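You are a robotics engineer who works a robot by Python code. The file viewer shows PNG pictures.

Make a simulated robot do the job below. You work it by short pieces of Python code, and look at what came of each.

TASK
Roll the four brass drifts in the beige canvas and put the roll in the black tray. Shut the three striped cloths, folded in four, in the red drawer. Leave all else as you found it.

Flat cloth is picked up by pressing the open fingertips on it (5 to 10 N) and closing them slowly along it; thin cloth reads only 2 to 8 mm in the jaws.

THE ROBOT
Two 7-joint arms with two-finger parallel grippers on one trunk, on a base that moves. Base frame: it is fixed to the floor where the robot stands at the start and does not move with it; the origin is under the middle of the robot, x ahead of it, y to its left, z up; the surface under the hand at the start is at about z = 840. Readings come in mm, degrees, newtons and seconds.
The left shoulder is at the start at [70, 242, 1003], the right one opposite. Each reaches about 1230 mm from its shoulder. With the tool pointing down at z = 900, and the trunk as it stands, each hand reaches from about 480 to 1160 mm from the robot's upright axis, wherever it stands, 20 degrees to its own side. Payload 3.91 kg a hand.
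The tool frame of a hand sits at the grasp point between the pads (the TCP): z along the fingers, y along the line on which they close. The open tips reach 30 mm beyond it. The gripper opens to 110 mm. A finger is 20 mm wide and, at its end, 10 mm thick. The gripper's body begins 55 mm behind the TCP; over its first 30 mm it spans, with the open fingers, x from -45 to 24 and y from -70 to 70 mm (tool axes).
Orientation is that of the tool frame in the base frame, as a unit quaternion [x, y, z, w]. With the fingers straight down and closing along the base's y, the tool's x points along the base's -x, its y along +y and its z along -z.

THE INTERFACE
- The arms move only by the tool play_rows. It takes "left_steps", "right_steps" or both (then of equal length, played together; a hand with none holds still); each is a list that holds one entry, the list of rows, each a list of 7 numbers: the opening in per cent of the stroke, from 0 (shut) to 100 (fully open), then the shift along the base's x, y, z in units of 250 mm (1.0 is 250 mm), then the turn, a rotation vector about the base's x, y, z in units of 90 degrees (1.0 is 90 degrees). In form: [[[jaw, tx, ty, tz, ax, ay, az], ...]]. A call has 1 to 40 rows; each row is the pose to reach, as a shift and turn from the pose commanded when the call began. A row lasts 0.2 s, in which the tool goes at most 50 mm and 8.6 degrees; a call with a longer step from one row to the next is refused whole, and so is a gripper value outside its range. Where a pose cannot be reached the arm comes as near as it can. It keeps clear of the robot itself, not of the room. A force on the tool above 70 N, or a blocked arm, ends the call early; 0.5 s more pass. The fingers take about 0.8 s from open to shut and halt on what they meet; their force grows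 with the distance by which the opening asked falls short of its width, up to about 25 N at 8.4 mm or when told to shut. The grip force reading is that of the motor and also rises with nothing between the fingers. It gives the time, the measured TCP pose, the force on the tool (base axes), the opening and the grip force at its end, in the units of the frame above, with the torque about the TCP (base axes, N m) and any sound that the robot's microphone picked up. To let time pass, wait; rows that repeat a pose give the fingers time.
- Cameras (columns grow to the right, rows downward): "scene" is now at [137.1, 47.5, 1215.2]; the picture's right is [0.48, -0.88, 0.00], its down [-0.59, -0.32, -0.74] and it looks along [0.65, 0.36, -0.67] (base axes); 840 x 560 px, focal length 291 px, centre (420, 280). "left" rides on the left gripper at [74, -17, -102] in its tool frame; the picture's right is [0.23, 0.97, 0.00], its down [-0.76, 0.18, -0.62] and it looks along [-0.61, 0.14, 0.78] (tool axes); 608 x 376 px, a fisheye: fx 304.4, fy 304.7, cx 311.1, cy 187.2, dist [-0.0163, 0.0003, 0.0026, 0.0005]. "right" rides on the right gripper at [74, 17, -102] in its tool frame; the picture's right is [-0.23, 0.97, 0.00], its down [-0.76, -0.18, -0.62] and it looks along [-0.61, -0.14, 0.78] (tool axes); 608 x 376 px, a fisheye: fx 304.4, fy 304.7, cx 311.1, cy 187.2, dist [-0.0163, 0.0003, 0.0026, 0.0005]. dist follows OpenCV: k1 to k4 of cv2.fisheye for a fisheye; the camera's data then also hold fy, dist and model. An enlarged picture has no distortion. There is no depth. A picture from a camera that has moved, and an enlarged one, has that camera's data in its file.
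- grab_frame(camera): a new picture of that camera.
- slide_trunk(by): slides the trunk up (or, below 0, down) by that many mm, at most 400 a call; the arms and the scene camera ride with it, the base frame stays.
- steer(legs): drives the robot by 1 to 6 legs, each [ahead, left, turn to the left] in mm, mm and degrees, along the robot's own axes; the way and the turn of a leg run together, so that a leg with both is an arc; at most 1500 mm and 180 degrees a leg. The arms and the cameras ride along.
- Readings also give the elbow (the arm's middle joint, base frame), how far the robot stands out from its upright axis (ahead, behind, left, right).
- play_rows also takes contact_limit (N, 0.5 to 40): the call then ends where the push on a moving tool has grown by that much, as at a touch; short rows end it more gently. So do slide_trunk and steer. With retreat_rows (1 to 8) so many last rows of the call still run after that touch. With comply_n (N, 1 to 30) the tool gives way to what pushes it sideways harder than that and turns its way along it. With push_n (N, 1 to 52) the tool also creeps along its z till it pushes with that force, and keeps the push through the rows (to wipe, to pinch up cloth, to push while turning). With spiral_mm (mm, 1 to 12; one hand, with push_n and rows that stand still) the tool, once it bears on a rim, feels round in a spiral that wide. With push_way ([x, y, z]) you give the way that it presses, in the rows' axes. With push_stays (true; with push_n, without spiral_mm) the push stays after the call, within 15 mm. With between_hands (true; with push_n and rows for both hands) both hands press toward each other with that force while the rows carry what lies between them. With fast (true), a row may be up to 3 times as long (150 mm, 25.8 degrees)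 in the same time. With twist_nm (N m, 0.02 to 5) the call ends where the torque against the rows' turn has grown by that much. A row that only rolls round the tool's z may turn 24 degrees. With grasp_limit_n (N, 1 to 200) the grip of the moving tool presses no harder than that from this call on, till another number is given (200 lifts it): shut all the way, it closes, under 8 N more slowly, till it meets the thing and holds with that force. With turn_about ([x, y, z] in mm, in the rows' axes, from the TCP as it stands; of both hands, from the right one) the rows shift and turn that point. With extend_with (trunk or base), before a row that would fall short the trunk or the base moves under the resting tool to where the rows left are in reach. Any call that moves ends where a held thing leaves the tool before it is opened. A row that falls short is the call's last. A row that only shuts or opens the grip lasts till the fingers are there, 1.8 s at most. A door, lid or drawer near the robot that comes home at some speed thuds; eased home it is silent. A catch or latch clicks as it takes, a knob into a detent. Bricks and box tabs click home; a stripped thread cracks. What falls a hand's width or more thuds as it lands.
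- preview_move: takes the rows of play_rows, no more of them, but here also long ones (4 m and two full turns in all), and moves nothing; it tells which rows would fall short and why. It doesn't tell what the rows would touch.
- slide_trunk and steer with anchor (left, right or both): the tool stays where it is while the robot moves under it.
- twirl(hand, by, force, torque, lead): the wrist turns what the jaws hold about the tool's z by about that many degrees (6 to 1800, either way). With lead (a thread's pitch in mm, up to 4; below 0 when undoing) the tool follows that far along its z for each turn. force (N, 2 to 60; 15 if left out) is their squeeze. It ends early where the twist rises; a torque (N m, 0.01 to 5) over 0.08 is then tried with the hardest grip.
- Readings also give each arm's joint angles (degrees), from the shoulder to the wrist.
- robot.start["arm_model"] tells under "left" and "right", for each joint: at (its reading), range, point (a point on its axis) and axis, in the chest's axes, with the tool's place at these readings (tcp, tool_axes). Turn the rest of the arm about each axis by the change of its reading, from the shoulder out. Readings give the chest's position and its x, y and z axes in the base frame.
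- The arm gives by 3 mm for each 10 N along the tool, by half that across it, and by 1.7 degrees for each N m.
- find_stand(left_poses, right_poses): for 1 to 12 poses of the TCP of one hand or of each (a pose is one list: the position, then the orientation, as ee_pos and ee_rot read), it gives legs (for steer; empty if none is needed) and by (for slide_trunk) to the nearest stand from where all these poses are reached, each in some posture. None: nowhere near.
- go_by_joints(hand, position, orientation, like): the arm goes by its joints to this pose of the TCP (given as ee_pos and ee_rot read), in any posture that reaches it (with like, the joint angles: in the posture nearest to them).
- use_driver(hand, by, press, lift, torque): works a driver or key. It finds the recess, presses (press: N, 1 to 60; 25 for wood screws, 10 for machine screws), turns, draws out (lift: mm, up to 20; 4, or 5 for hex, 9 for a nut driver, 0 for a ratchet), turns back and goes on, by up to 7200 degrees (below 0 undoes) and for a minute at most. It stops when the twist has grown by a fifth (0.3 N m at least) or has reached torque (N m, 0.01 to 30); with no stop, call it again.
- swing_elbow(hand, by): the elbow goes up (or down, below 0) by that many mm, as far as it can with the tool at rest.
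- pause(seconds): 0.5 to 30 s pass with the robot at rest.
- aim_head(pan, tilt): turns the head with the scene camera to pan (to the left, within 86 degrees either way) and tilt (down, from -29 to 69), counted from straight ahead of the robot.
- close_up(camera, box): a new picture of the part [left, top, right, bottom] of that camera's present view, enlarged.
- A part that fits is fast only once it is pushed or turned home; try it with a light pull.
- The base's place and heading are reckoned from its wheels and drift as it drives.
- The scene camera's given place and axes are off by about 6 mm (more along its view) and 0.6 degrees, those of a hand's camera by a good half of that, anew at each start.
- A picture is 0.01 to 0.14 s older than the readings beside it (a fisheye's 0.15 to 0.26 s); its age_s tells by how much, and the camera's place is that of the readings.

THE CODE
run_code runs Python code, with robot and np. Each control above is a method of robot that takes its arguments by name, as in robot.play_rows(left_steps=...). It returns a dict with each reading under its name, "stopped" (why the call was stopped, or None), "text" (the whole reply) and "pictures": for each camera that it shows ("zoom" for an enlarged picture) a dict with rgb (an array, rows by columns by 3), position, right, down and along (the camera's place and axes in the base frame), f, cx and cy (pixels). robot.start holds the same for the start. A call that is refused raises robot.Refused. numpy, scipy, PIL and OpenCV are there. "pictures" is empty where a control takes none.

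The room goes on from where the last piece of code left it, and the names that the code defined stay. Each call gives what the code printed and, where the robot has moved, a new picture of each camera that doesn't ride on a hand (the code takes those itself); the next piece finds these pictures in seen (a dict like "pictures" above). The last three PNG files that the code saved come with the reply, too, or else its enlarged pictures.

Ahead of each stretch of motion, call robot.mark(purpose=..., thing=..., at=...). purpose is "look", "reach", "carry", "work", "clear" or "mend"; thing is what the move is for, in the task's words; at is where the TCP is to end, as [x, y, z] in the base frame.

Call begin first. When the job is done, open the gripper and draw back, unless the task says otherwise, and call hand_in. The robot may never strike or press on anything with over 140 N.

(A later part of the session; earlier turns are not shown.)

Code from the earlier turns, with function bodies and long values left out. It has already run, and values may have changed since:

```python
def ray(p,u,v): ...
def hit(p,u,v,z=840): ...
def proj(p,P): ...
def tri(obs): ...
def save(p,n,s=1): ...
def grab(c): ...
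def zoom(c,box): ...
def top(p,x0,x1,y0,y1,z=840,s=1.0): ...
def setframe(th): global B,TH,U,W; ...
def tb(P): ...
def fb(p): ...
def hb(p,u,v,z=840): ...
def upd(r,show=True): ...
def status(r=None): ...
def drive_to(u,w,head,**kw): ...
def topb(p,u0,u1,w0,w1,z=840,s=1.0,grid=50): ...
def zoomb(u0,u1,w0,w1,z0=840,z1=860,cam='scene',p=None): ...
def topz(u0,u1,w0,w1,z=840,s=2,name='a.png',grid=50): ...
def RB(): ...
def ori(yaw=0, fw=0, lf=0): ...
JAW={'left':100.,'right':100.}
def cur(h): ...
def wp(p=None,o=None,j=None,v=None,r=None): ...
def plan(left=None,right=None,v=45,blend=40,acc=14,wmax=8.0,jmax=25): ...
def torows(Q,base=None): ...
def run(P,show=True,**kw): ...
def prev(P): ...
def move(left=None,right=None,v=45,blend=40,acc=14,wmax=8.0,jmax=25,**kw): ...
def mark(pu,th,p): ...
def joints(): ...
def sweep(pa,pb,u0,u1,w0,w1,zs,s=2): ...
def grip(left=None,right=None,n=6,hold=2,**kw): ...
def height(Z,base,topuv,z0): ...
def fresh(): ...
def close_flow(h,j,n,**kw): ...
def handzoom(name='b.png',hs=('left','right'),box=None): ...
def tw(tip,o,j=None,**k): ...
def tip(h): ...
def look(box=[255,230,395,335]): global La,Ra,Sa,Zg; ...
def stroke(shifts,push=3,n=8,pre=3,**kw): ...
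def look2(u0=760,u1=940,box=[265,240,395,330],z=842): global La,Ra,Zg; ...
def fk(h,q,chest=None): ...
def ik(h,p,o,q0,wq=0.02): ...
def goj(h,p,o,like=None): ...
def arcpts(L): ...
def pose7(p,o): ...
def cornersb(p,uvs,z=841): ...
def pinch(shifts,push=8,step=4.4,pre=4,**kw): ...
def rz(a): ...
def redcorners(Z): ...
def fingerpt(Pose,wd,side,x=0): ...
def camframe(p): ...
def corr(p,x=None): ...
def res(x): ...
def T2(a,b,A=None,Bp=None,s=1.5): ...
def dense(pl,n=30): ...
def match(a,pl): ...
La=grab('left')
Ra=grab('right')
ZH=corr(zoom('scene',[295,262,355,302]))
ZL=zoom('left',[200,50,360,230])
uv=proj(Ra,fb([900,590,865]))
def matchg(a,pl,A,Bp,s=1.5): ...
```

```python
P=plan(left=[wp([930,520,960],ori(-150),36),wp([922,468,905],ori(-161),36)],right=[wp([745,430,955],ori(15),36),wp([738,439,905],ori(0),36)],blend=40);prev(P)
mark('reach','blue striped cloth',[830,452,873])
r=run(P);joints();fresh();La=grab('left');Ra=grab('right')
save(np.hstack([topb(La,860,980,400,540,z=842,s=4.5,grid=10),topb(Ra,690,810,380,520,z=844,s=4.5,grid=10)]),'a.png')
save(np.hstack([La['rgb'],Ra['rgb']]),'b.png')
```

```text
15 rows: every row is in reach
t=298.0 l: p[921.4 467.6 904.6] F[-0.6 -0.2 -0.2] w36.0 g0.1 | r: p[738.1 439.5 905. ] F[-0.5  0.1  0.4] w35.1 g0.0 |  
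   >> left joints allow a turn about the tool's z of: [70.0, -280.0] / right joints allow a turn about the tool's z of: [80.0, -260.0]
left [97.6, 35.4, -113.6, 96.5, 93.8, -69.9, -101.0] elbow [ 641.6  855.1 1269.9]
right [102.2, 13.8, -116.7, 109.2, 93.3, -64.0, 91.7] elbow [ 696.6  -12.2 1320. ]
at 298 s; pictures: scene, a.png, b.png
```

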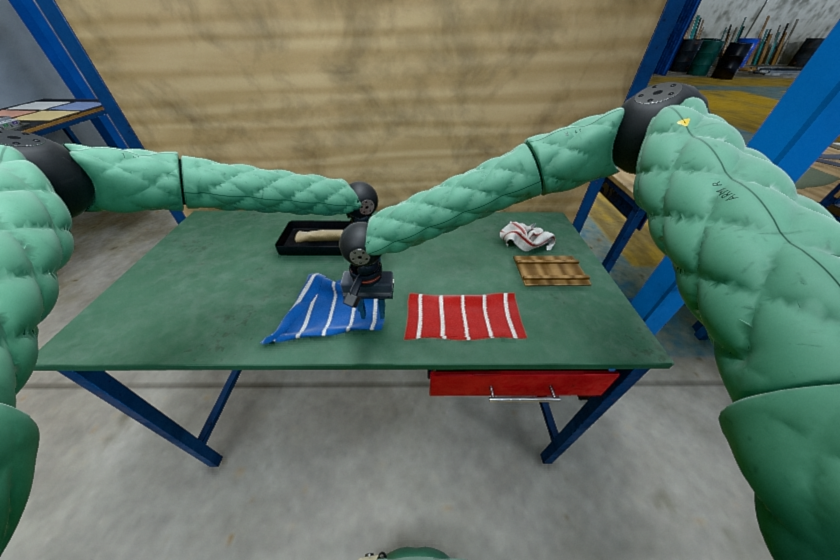

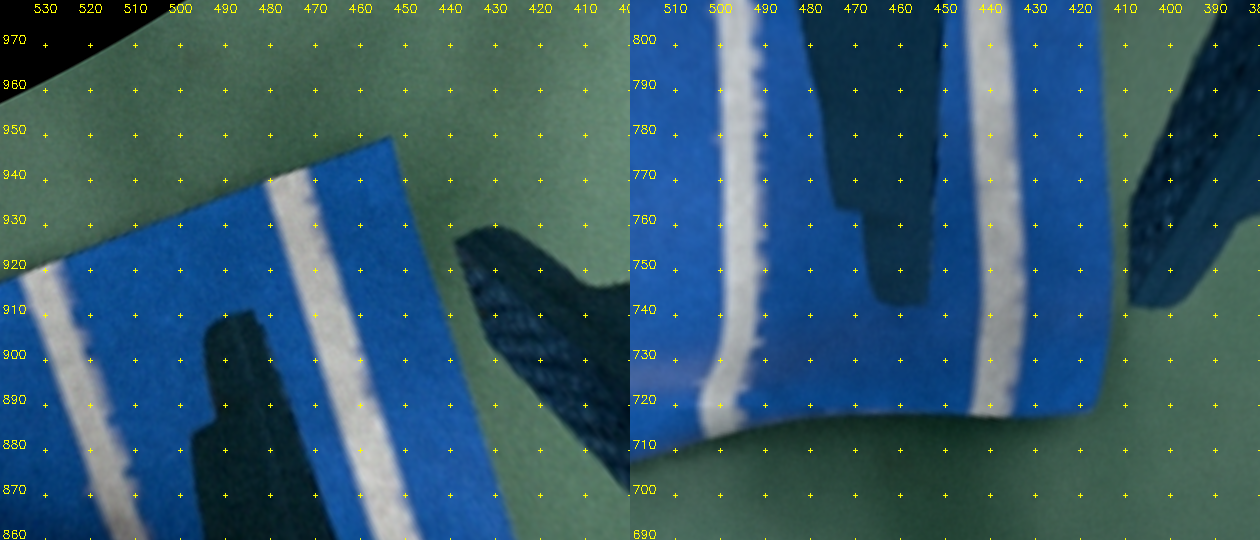

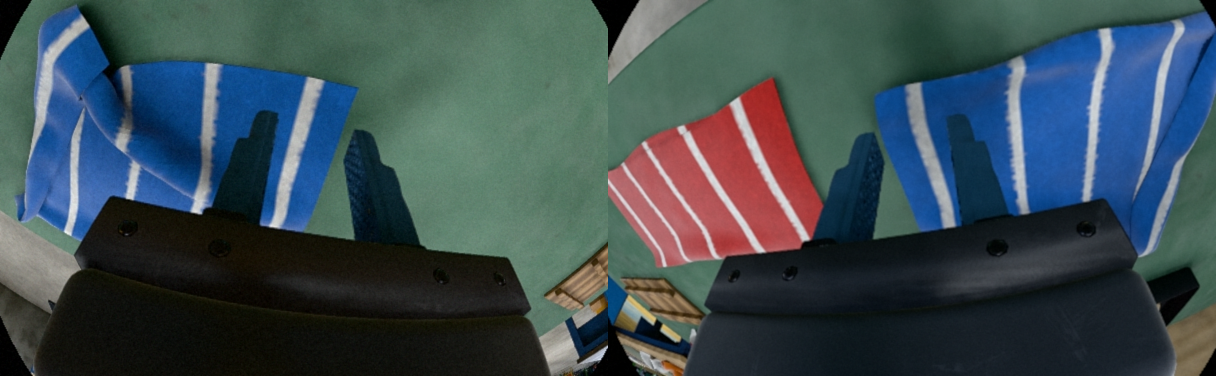

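```python
ZL=zoom('left',[20,0,170,130]);save(ZL,'b.png',1.5)
for T in([916,617,860],[899,587,862],[865,563,875],[921,632,852]):print(proj(ZL,fb(T))*1.5)
```

```text
[473.3 634.2]
[603.  773.1]
[653.8 927.9]
[424.5 568.8]
at 298 s; pictures: b.png
```

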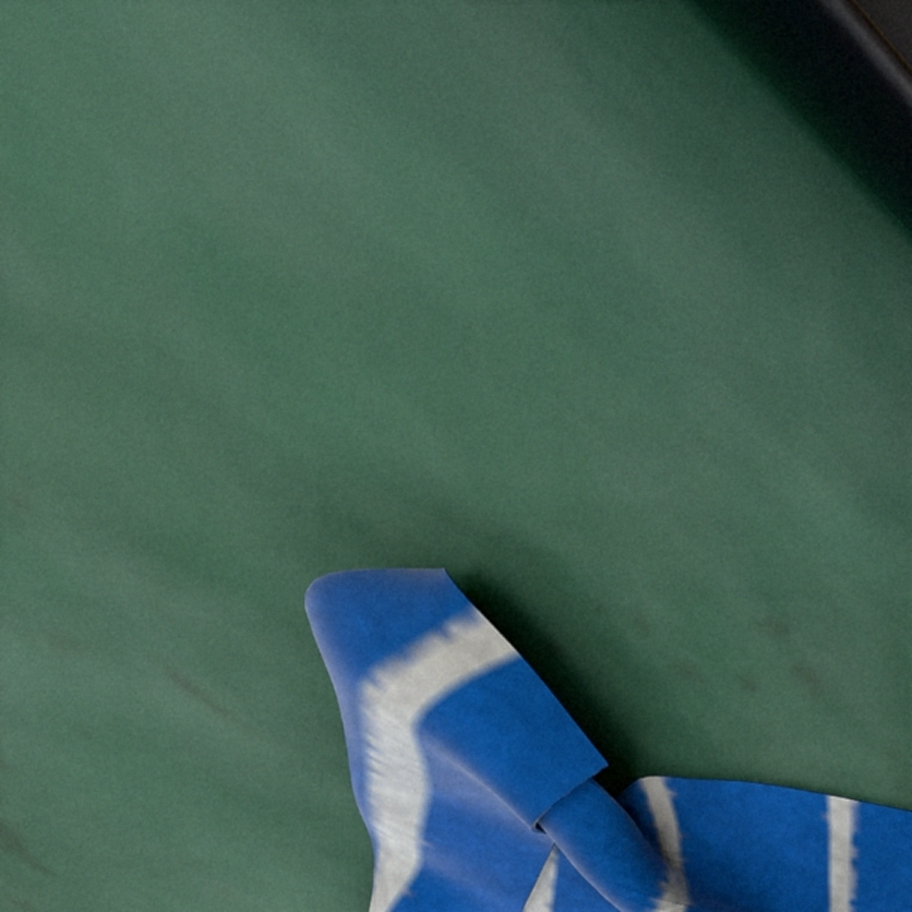

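```python
r=move(left=[wp([921,470.5,872.5],ori(-163))],right=[wp([739,441,874.5],ori(0))],v=15)
r=pinch({'left':[0,0,0],'right':[0,0,0]})
fresh();handzoom()
```

```text
t=299.2 l: p[921.  471.3 873.3] F[-0.4 -0.   0. ] w36.0 g0.1 | r: p[739.5 441.2 874.6] F[-0.4 -0.1  0.6] w35.1 g0.1 |  
   >> left joints allow a turn about the tool's z of: [60.0, -280.0] / right joints allow a turn about the tool's z of: [80.0, -260.0]
t=307.0 l: p[921.5 470.4 870.9] F[ 0.3 -0.2  7.7] w2.5 g21.2 | r: p[739.4 440.8 872.8] F[ 1.2 -0.2  7.8] w8.7 g3.2 |  
   >> left joints allow a turn about the tool's z of: [60.0, -280.0] / right joints allow a turn about the tool's z of: [80.0, -260.0]
at 307 s; pictures: scene, b.png
```

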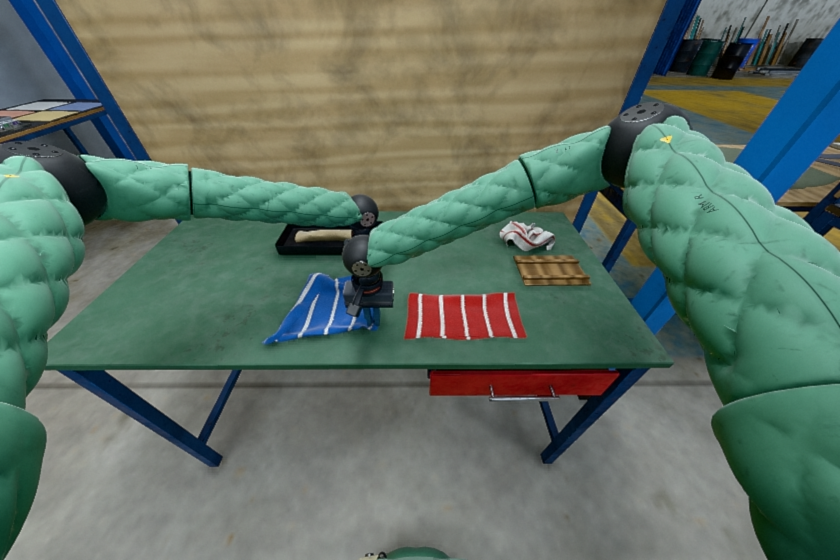

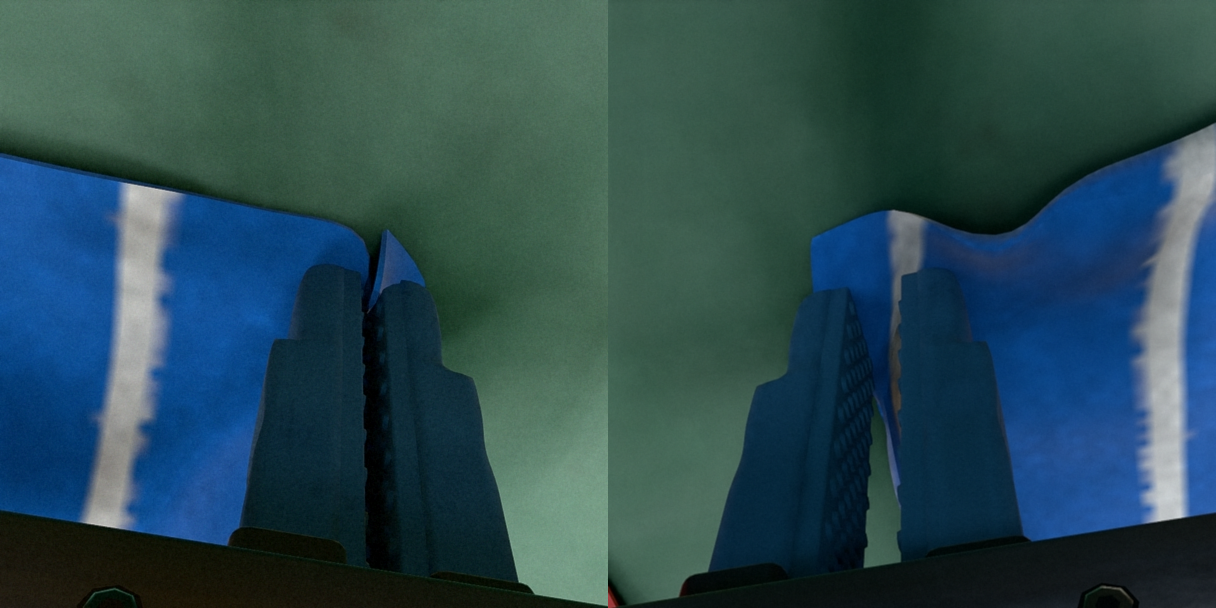

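```python
r=upd(robot.play_rows(right_steps=[[[0,0,0,0,0,0,0]]*3],push_n=8));print(r['text'][-400:])
fresh();handzoom()
```

```text
t=307.8 l: p[921.5 470.4 870.9] F[ 0.4 -0.4  7.7] w2.5 g21.1 | r: p[739.4 440.8 872.8] F[ 1.1 -0.2  7.8] w8.7 g3.4 |  
   >> right joints allow a turn about the tool's z of: [80.0, -260.0]
2.8, 91.3]
right_elbow: [660.0, 235.0, 1295.0]
right joints allow a turn about the tool's z of: [80.0, -260.0]
trunk travel left (down, up): [-669.0, 271.0]
robot x, y, heading: [-14.2, 350.4, 19.5]
stands out: [900.0, 270.0, 620.0, 410.0]
chest position: [-5.2, 356.5, 1222.1]
chest axes: [[0.9428, 0.3331, -0.0099], [-0.3332, 0.9429, -0.0016], [0.0089, 0.0048, 0.9999]]
head pan, tilt: [-0.1, 42.0]
at 308 s; pictures: scene, b.png
```

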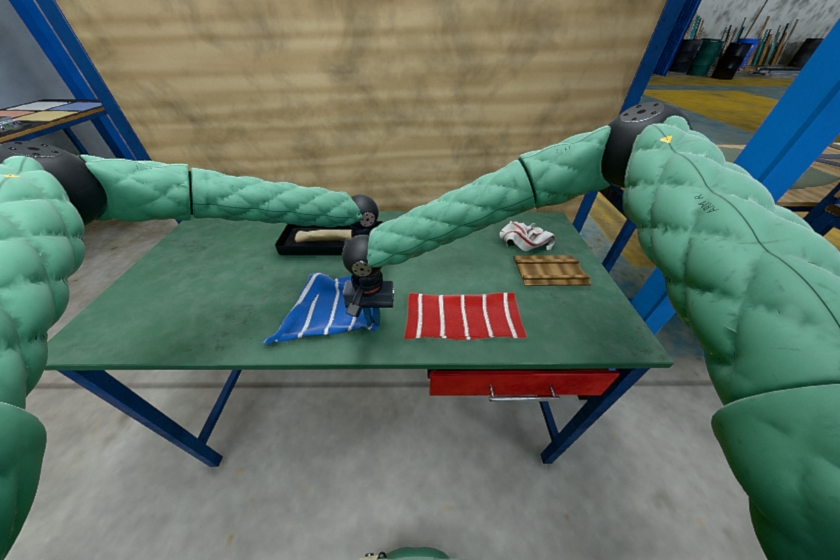

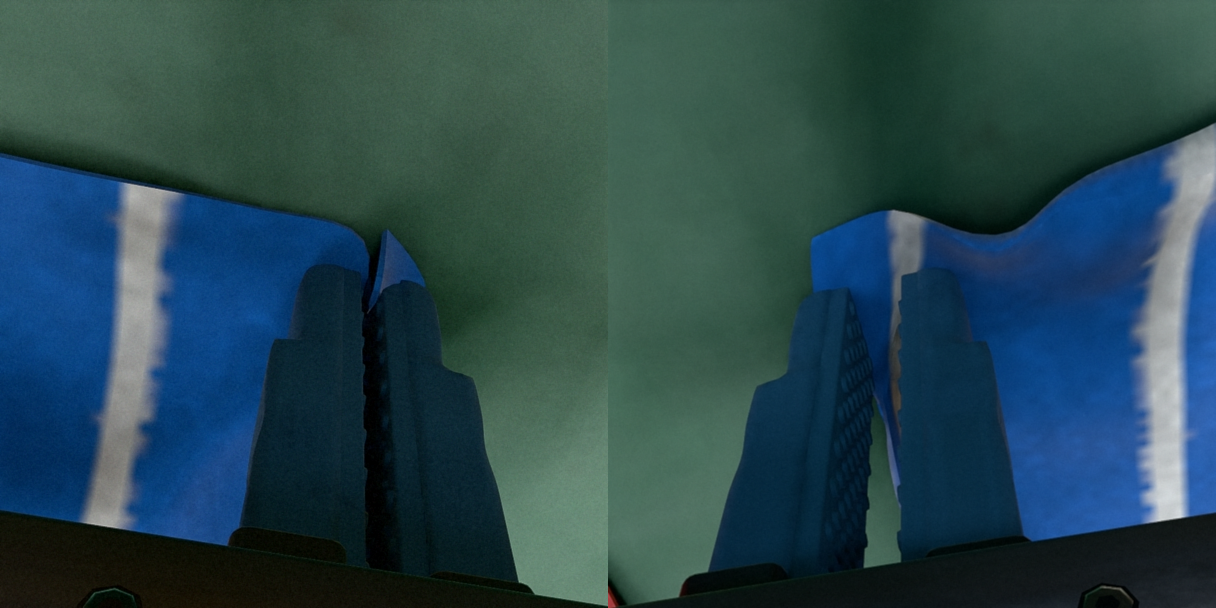

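```python
mark('mend','blue striped cloth',[738,452,873])
r=move(right=[wp([739.4,441,890],None,10,r=5),wp([739,448,898],None,44)],v=15)
fresh();Ra=grab('right');save(topb(Ra,690,810,380,520,z=846,s=5,grid=10),'a.png');handzoom();save(zoom('scene',[320,290,400,345]),'c.png')
```

```text
t=309.5 l: p[921.7 470.4 870.9] F[ 0.4 -0.5  7.8] w2.5 g21.4 | r: p[739.  447.8 894.4] F[-0.5 -0.   0.1] w44.4 g0.0 |  
   >> right joints allow a turn about the tool's z of: [80.0, -260.0]
at 310 s; pictures: scene, a.png, b.png, c.png
```

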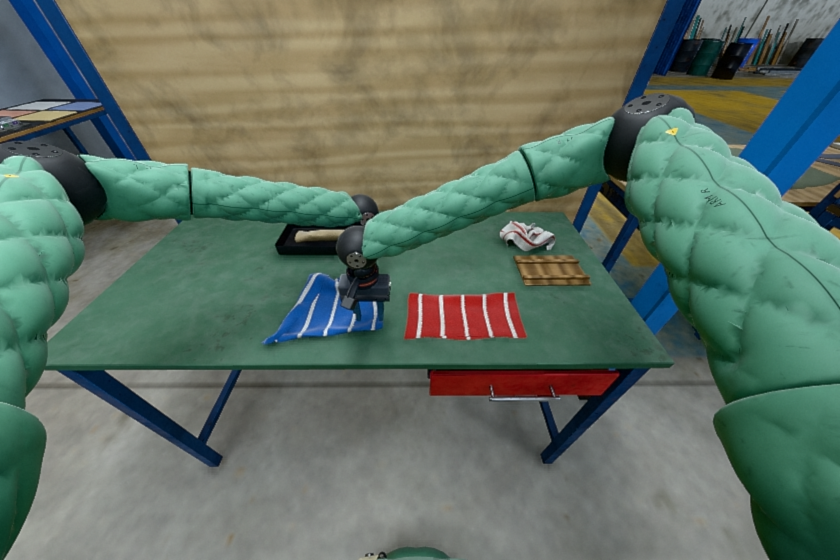

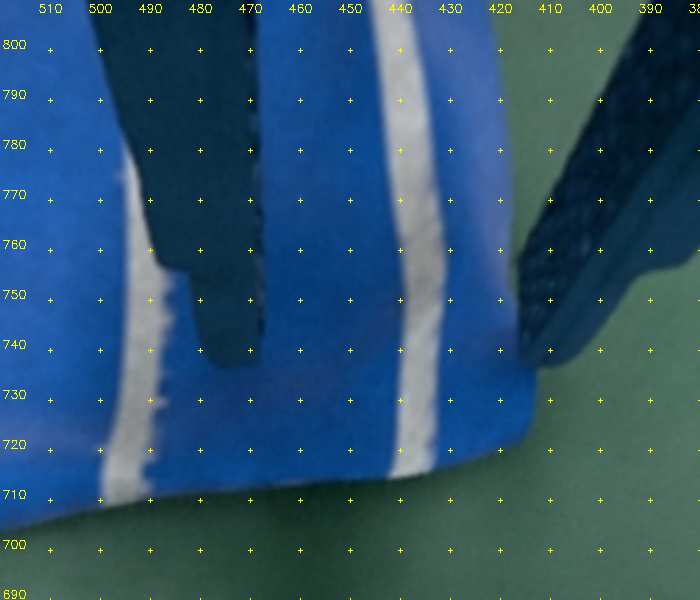

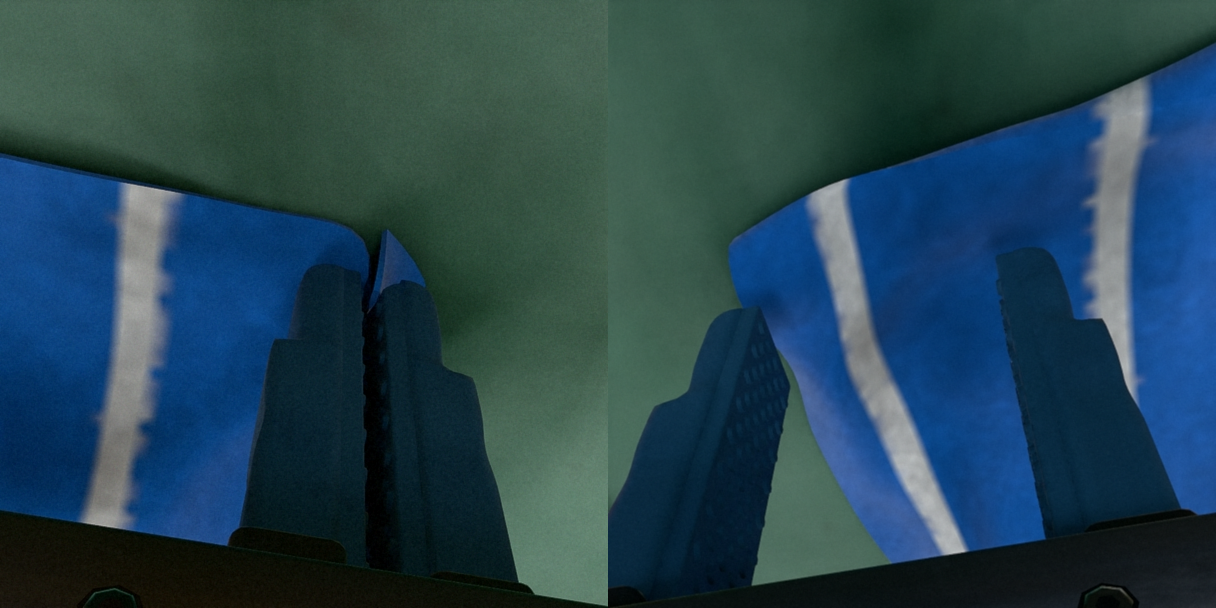

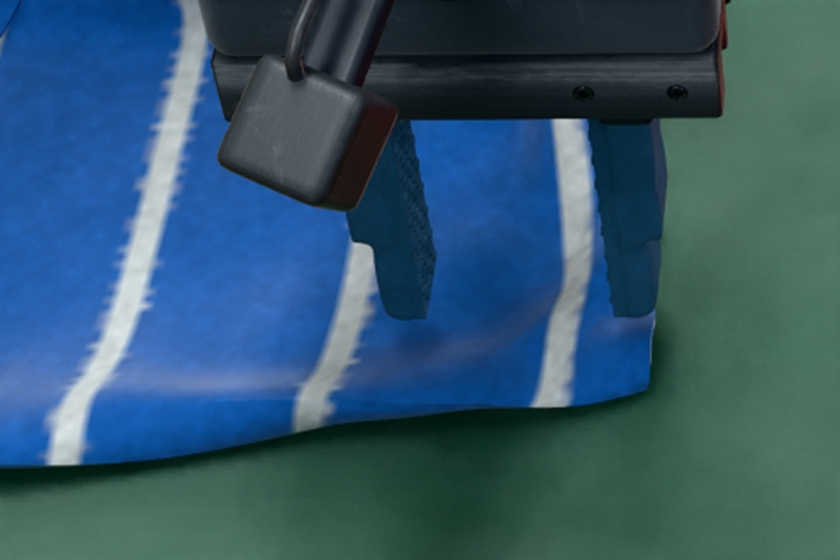

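```python
import inspect, time
print(cur('left'),cur('right'),JAW)
```

```text
(array([921.7, 470.4, 870.9]), Rotation.from_matrix(array([[ 1. ,  0.3,  0. ],
                            [ 0.3, -1. ,  0. ],
                            [ 0. , -0. , -1. ]]))) (array([739. , 447.8, 894.4]), Rotation.from_matrix(array([[-1., -0.,  0.],
                            [-0.,  1.,  0.],
                            [-0.,  0., -1.]]))) {'left': 0.0, 'right': 40.0}
at 310 s; pictures: none, as the robot has not moved
```

```python
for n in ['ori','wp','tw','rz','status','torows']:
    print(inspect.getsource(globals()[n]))
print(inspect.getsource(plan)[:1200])
Sa=grab('scene');La=grab('left');Ra=grab('right')
save(Sa,'a.png',1.5)
save(np.hstack([La['rgb'],Ra['rgb']]),'b.png',1.4)
Zg=zoomb(660,990,380,750,840,900);save(Zg,'c.png')
```

```text
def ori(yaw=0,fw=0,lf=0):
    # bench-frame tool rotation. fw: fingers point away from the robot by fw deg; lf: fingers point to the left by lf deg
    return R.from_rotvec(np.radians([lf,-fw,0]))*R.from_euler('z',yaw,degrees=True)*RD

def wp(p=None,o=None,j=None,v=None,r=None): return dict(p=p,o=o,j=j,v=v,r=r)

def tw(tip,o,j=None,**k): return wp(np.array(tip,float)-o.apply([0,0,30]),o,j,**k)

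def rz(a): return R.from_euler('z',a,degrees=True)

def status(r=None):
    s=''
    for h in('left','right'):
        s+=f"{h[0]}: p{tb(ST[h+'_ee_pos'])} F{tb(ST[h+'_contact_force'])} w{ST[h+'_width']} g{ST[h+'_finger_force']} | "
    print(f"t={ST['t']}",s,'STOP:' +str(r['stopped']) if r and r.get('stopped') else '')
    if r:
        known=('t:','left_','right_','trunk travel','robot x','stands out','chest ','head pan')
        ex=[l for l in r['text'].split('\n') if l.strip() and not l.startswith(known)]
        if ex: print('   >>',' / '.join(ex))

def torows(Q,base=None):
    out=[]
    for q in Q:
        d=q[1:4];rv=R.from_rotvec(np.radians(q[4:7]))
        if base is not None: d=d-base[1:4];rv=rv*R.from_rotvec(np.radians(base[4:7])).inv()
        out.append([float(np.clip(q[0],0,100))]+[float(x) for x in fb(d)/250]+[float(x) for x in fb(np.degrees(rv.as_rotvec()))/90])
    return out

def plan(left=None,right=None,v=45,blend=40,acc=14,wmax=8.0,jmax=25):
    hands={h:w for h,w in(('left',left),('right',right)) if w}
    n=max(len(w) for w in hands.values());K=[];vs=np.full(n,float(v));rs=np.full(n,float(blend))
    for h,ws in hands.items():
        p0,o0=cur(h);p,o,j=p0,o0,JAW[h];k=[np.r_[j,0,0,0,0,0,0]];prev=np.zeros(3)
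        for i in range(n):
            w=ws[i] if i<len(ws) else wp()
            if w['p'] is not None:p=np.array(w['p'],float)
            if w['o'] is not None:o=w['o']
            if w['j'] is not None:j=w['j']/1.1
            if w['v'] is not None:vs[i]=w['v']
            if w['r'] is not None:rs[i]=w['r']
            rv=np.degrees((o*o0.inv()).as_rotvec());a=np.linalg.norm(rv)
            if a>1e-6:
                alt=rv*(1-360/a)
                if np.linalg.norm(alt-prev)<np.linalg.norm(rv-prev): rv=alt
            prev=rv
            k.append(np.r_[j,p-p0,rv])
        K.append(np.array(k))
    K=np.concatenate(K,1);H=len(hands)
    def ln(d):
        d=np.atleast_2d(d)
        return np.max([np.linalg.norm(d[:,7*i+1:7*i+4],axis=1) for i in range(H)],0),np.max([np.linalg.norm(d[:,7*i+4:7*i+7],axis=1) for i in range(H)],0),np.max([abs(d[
at 310 s; pictures: a.png, b.png, c.png
```

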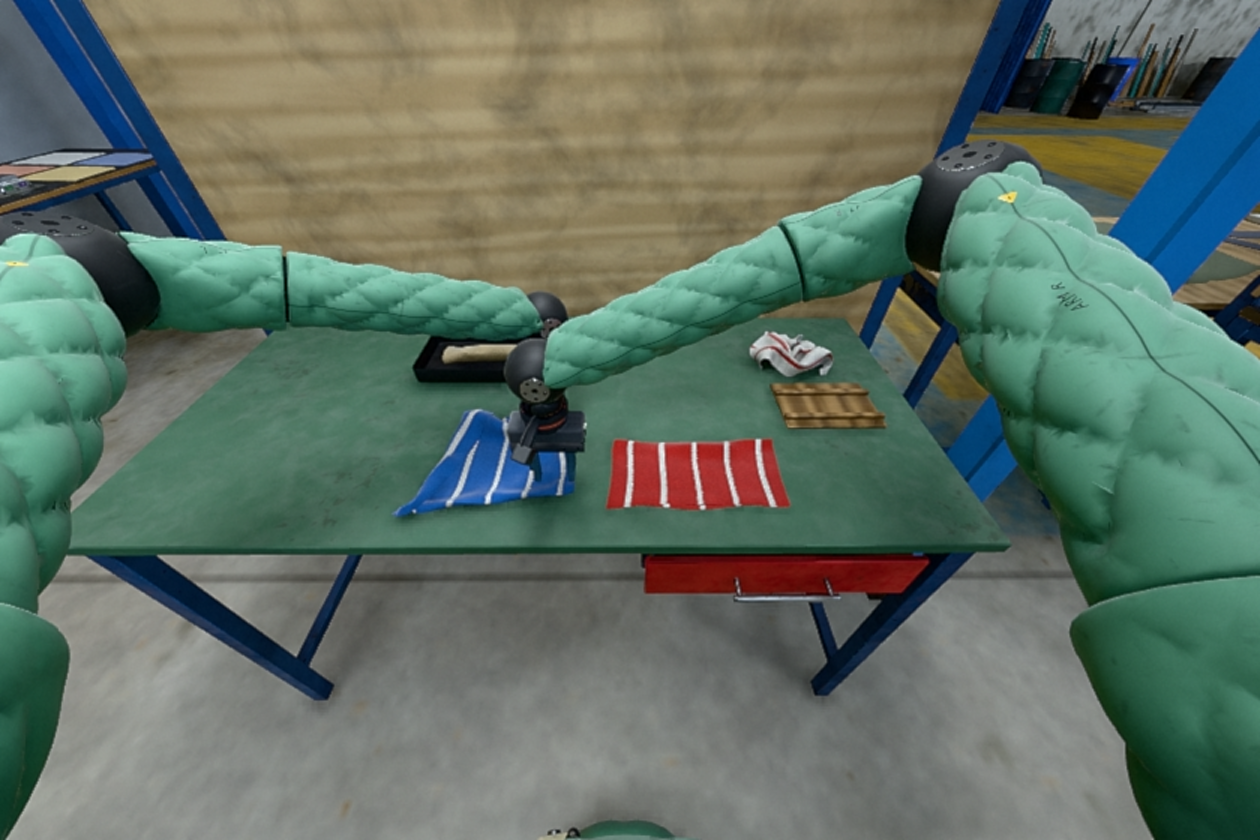

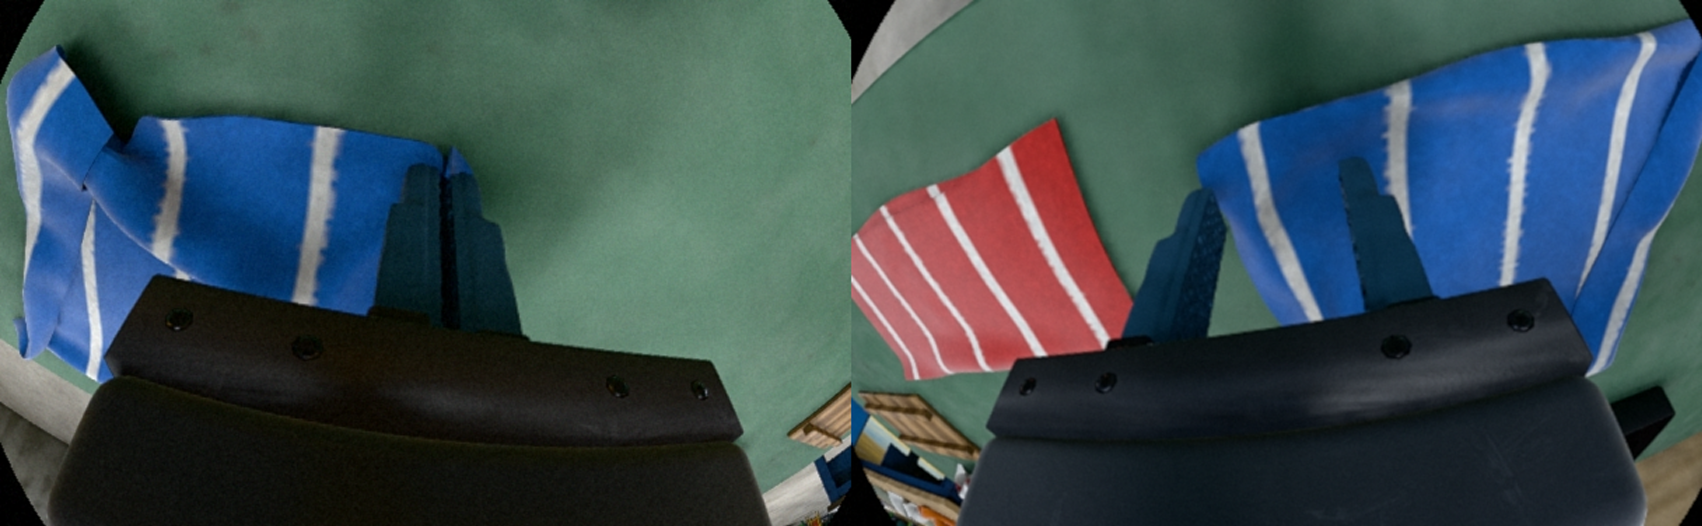

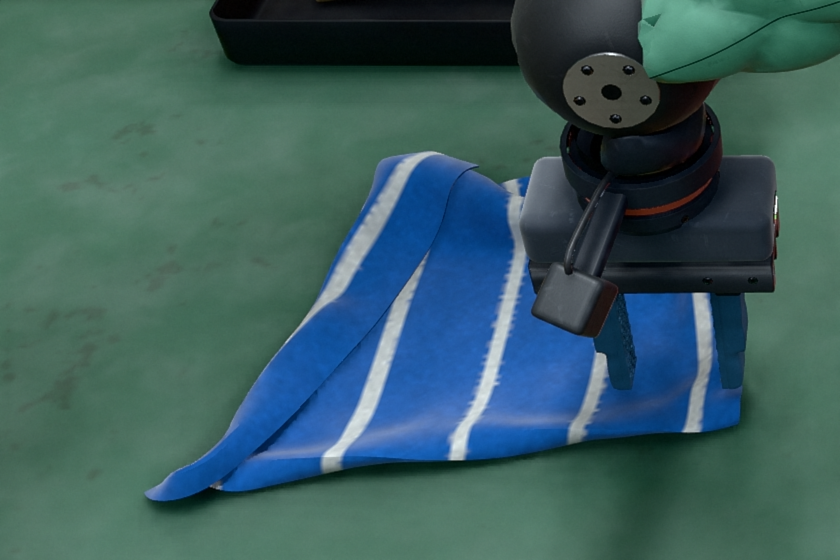

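```python
Zr=zoom('right',[220,40,420,200]); Zs=zoomb(690,800,390,520,840,870)
save(Zr,'a.png');save(Zs,'b.png')
save(np.hstack([topb(Ra,660,860,380,580,846,3,20),topb(corr(Zg),660,860,380,580,846,3,20)]),'c.png')
print(joints())
```

```text
left [95.8, 34.8, -114.8, 95.6, 92.1, -67.9, -102.9] elbow [ 644.7  851.8 1254. ]
right [100.7, 13.1, -116.2, 108.1, 92.4, -64.3, 91.2] elbow [ 700.   -6. 1306.]
None
at 310 s; pictures: a.png, b.png, c.png
```

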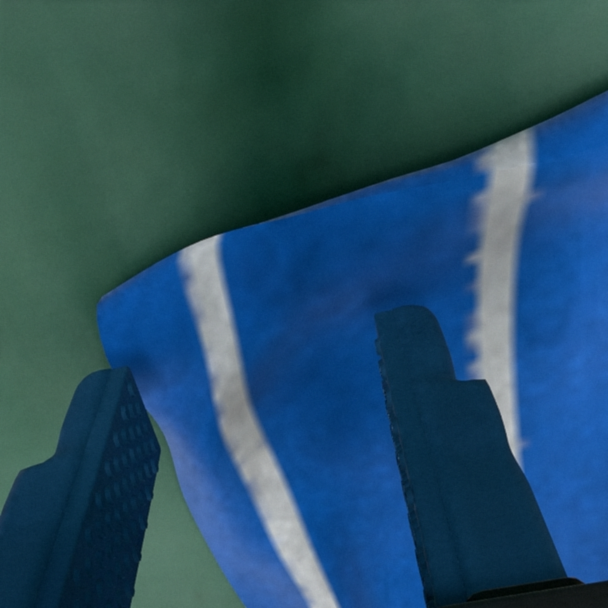

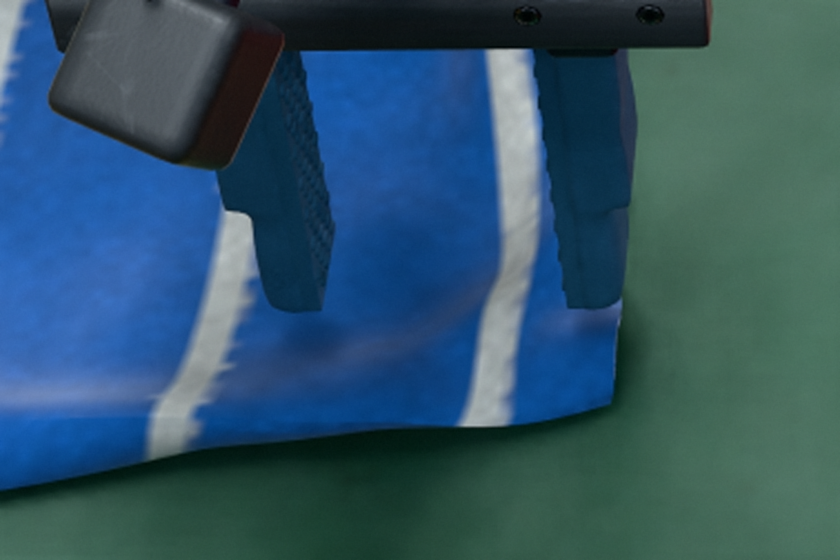

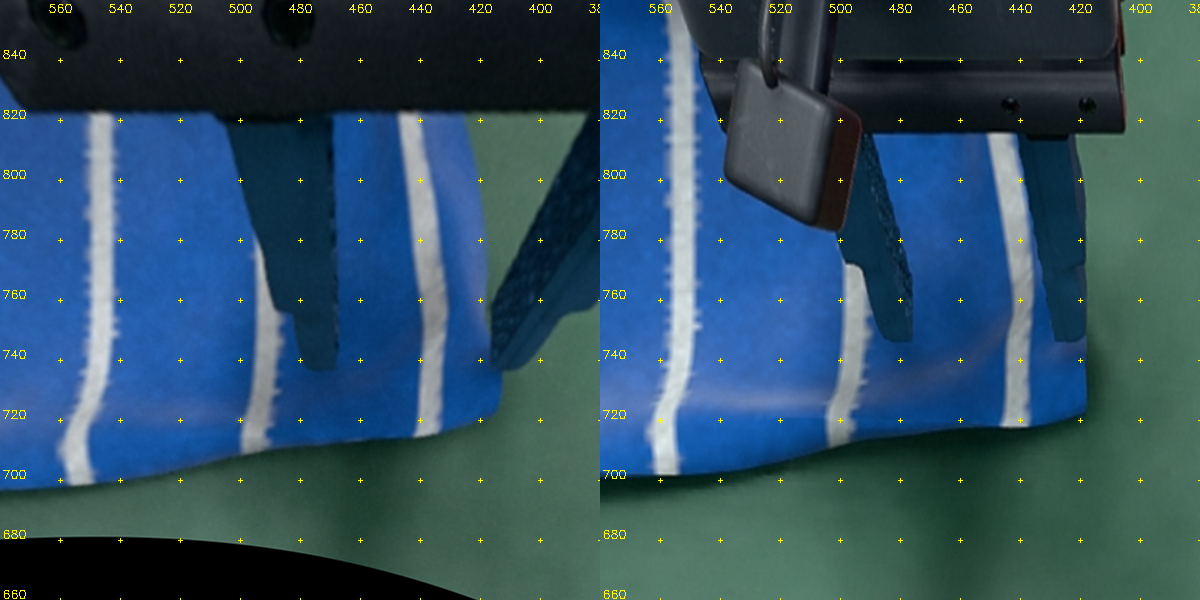

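```python
mark('mend','blue striped cloth',[724,444,876])
P=plan(right=[wp([730,445,905],ori(55),50),wp([724,444,898],ori(90),52,v=20),wp([724,444,878],ori(90),52,v=12)],blend=12)
prev(P);run(P)
fresh();Ra=grab('right');Zr=zoom('right',[200,30,440,220]);Zs=zoomb(680,800,390,520,840,870)
save(Zr,'a.png');save(Zs,'b.png')
```

```text
17 rows: every row is in reach
t=313.4 l: p[921.6 470.5 870.9] F[ 0.3 -0.2  8.3] w2.5 g21.1 | r: p[724.  444.  877.8] F[-0.6 -0.2  0.3] w50.4 g0.0 |  
   >> right joints allow a turn about the tool's z of: [170.0, -170.0]
at 313 s; pictures: scene, a.png, b.png
```

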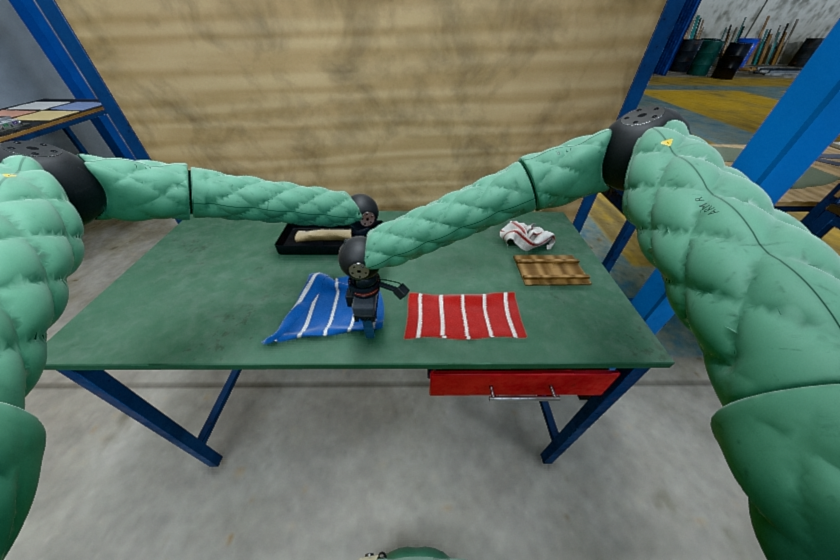

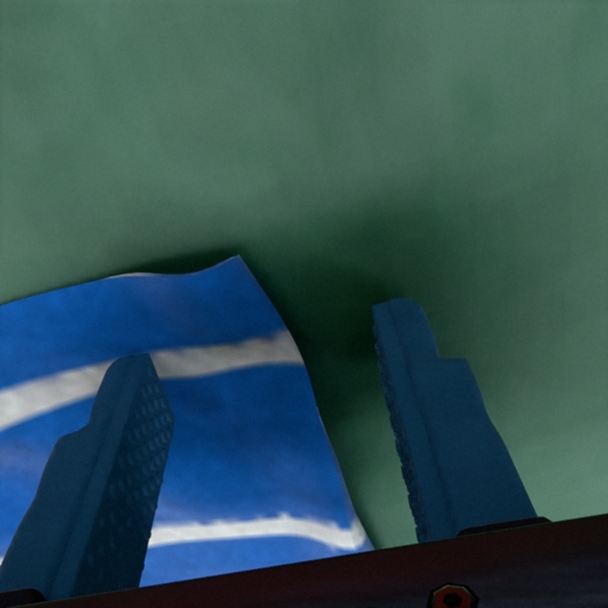

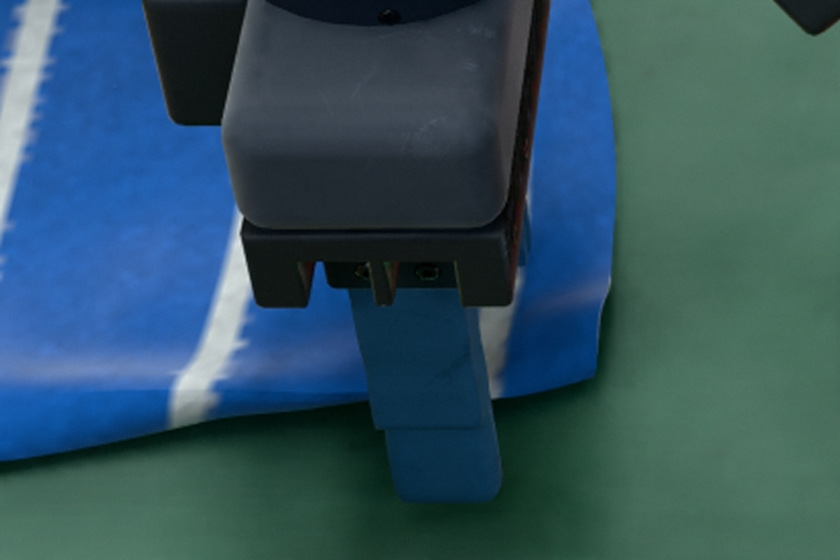

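```python
mark('mend','blue striped cloth',[738,444,872])
pinch({'right':[14,0,0]},push=7,step=5.5,pre=4)
fresh();Ra=grab('right');Zr=zoom('right',[200,30,440,220]);Zs=zoomb(660,990,380,750,840,900)
save(Zr,'a.png');save(Zs,'b.png')
```

```text
t=316.3 l: p[921.5 470.4 870.9] F[ 0.5 -0.2  7.9] w2.5 g20.7 | r: p[737.3 444.5 872.7] F[-2.4 -0.1  6.7] w8.0 g3.0 |  
   >> right joints allow a turn about the tool's z of: [170.0, -170.0]
at 316 s; pictures: scene, a.png, b.png
```

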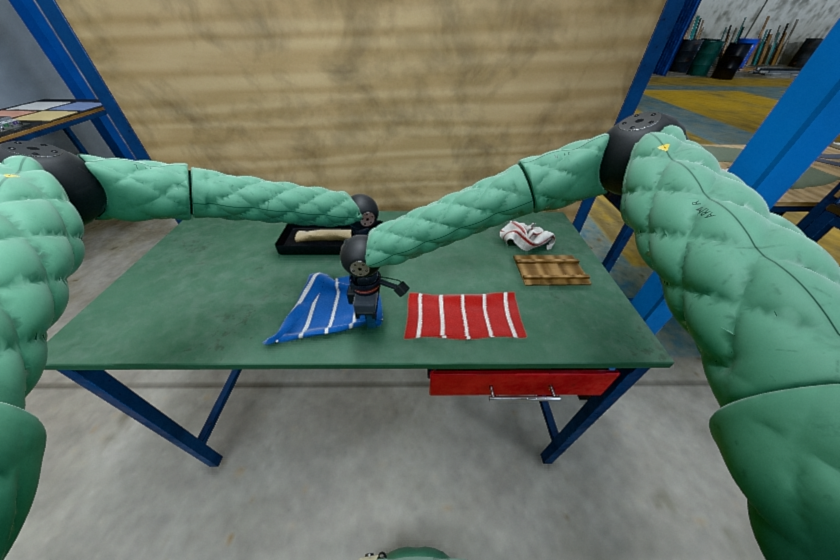

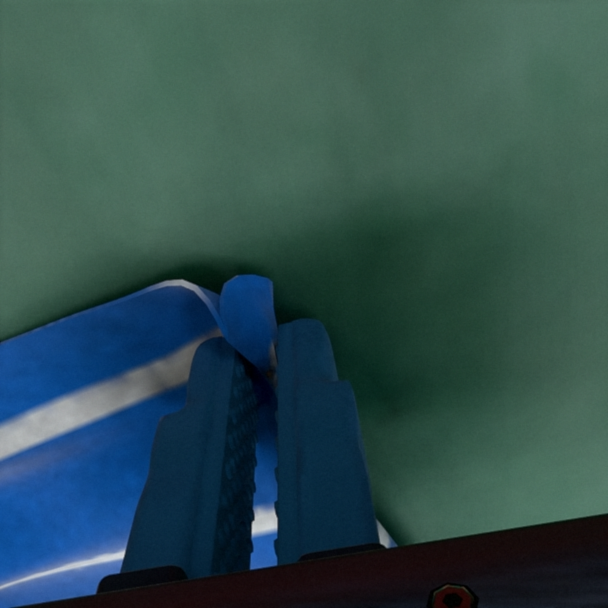

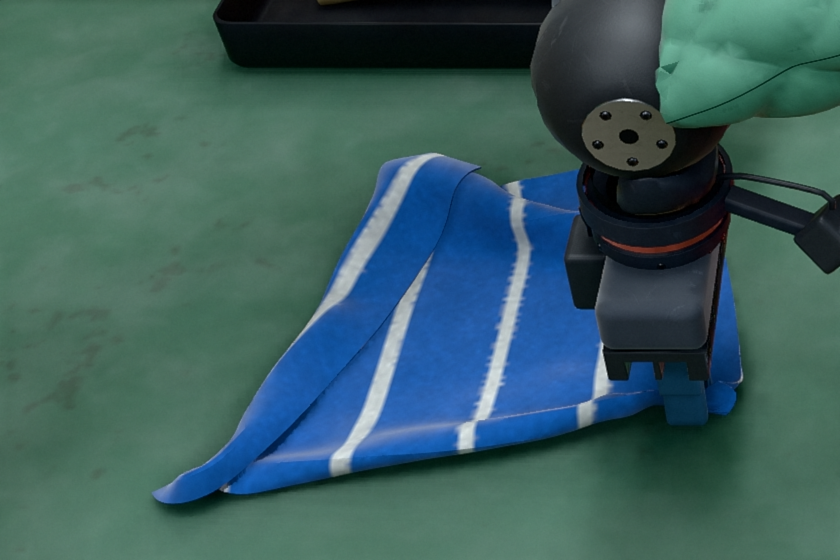

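```python
oL=cur('left')[1];oR=cur('right')[1]
Lw=[tw([924,520,900],oL),tw([926,730,1035],ori(-175)),tw([926,730,1165],ori(-175))]
Rw=[tw([734,505,900],oR),tw([730,725,1035],ori(90)),tw([730,725,1165],ori(90))]
prev(plan(Lw,Rw,v=30))
mark('mend','blue striped cloth',[734,505,930])
move(left=Lw[:1],right=Rw[:1],v=22)
fresh();Ra=grab('right');La=grab('left');Zs=zoomb(660,990,380,750,840,920)
save(np.hstack([La['rgb'],Ra['rgb']]),'a.png',1.4);save(Zs,'b.png')
```

```text
18 rows: every row is in reach
t=318.0 l: p[923.6 520.2 926.4] F[-1.8 -0.4 -0.3] w2.4 g21.1 | r: p[735.2 503.9 927.1] F[ 1.  -0.1  0.6] w2.7 g17.8 |  
   >> left joints allow a turn about the tool's z of: [60.0, -280.0] / right joints allow a turn about the tool's z of: [170.0, -170.0]
at 318 s; pictures: scene, a.png, b.png
```

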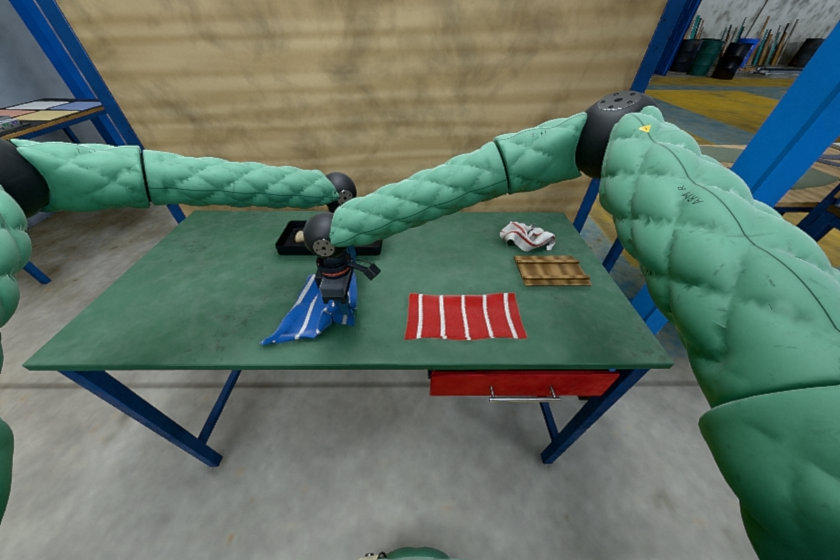

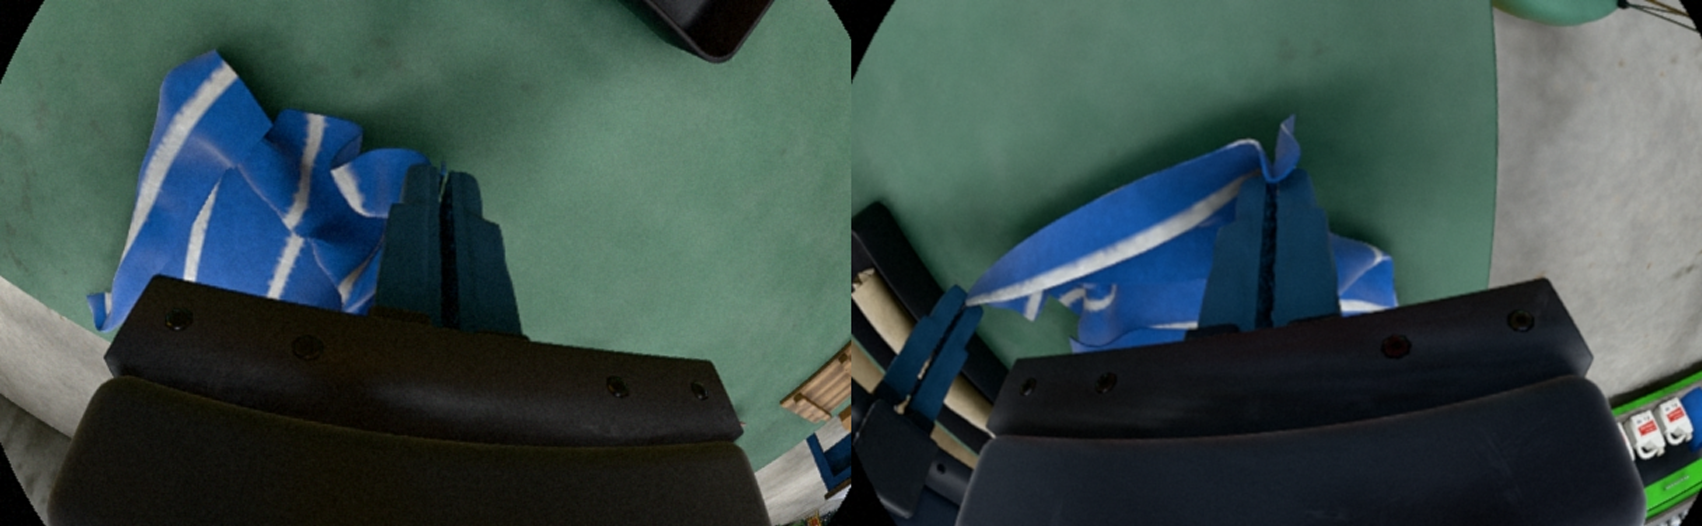

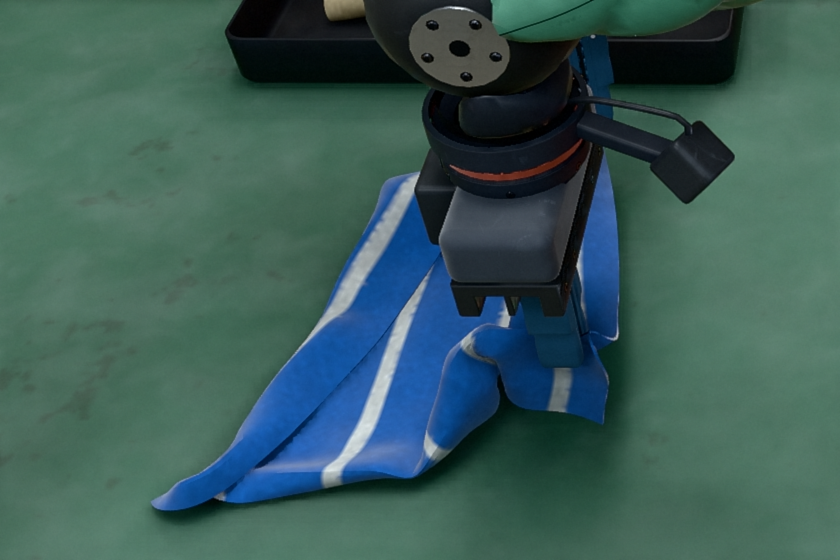

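```python
Lw=[tw([921,730,1035],ori(-172)),tw([921,730,1165],ori(-175))]
Rw=[tw([735,715,1035],ori(90)),tw([735,715,1165],ori(90))]
mark('mend','blue striped cloth',[735,715,1195])
move(left=Lw,right=Rw,v=32)
time.sleep(0.8);Ra=grab('right');La=grab('left');Zs=zoomb(660,990,600,850,840,1170)
save(np.hstack([La['rgb'],Ra['rgb']]),'a.png',1.4);save(Zs,'b.png')
```

```text
t=322.3 l: p[ 920.5  729.8 1194.3] F[-0.6  0.4  0.1] w2.4 g21.4 | r: p[ 734.2  715.4 1195.8] F[-0.5 -0.2 -0.1] w2.7 g17.5 |  
   >> left joints allow a turn about the tool's z of: [30.0, -320.0] / right joints allow a turn about the tool's z of: [190.0, -170.0]
at 323 s; pictures: scene, a.png, b.png
```

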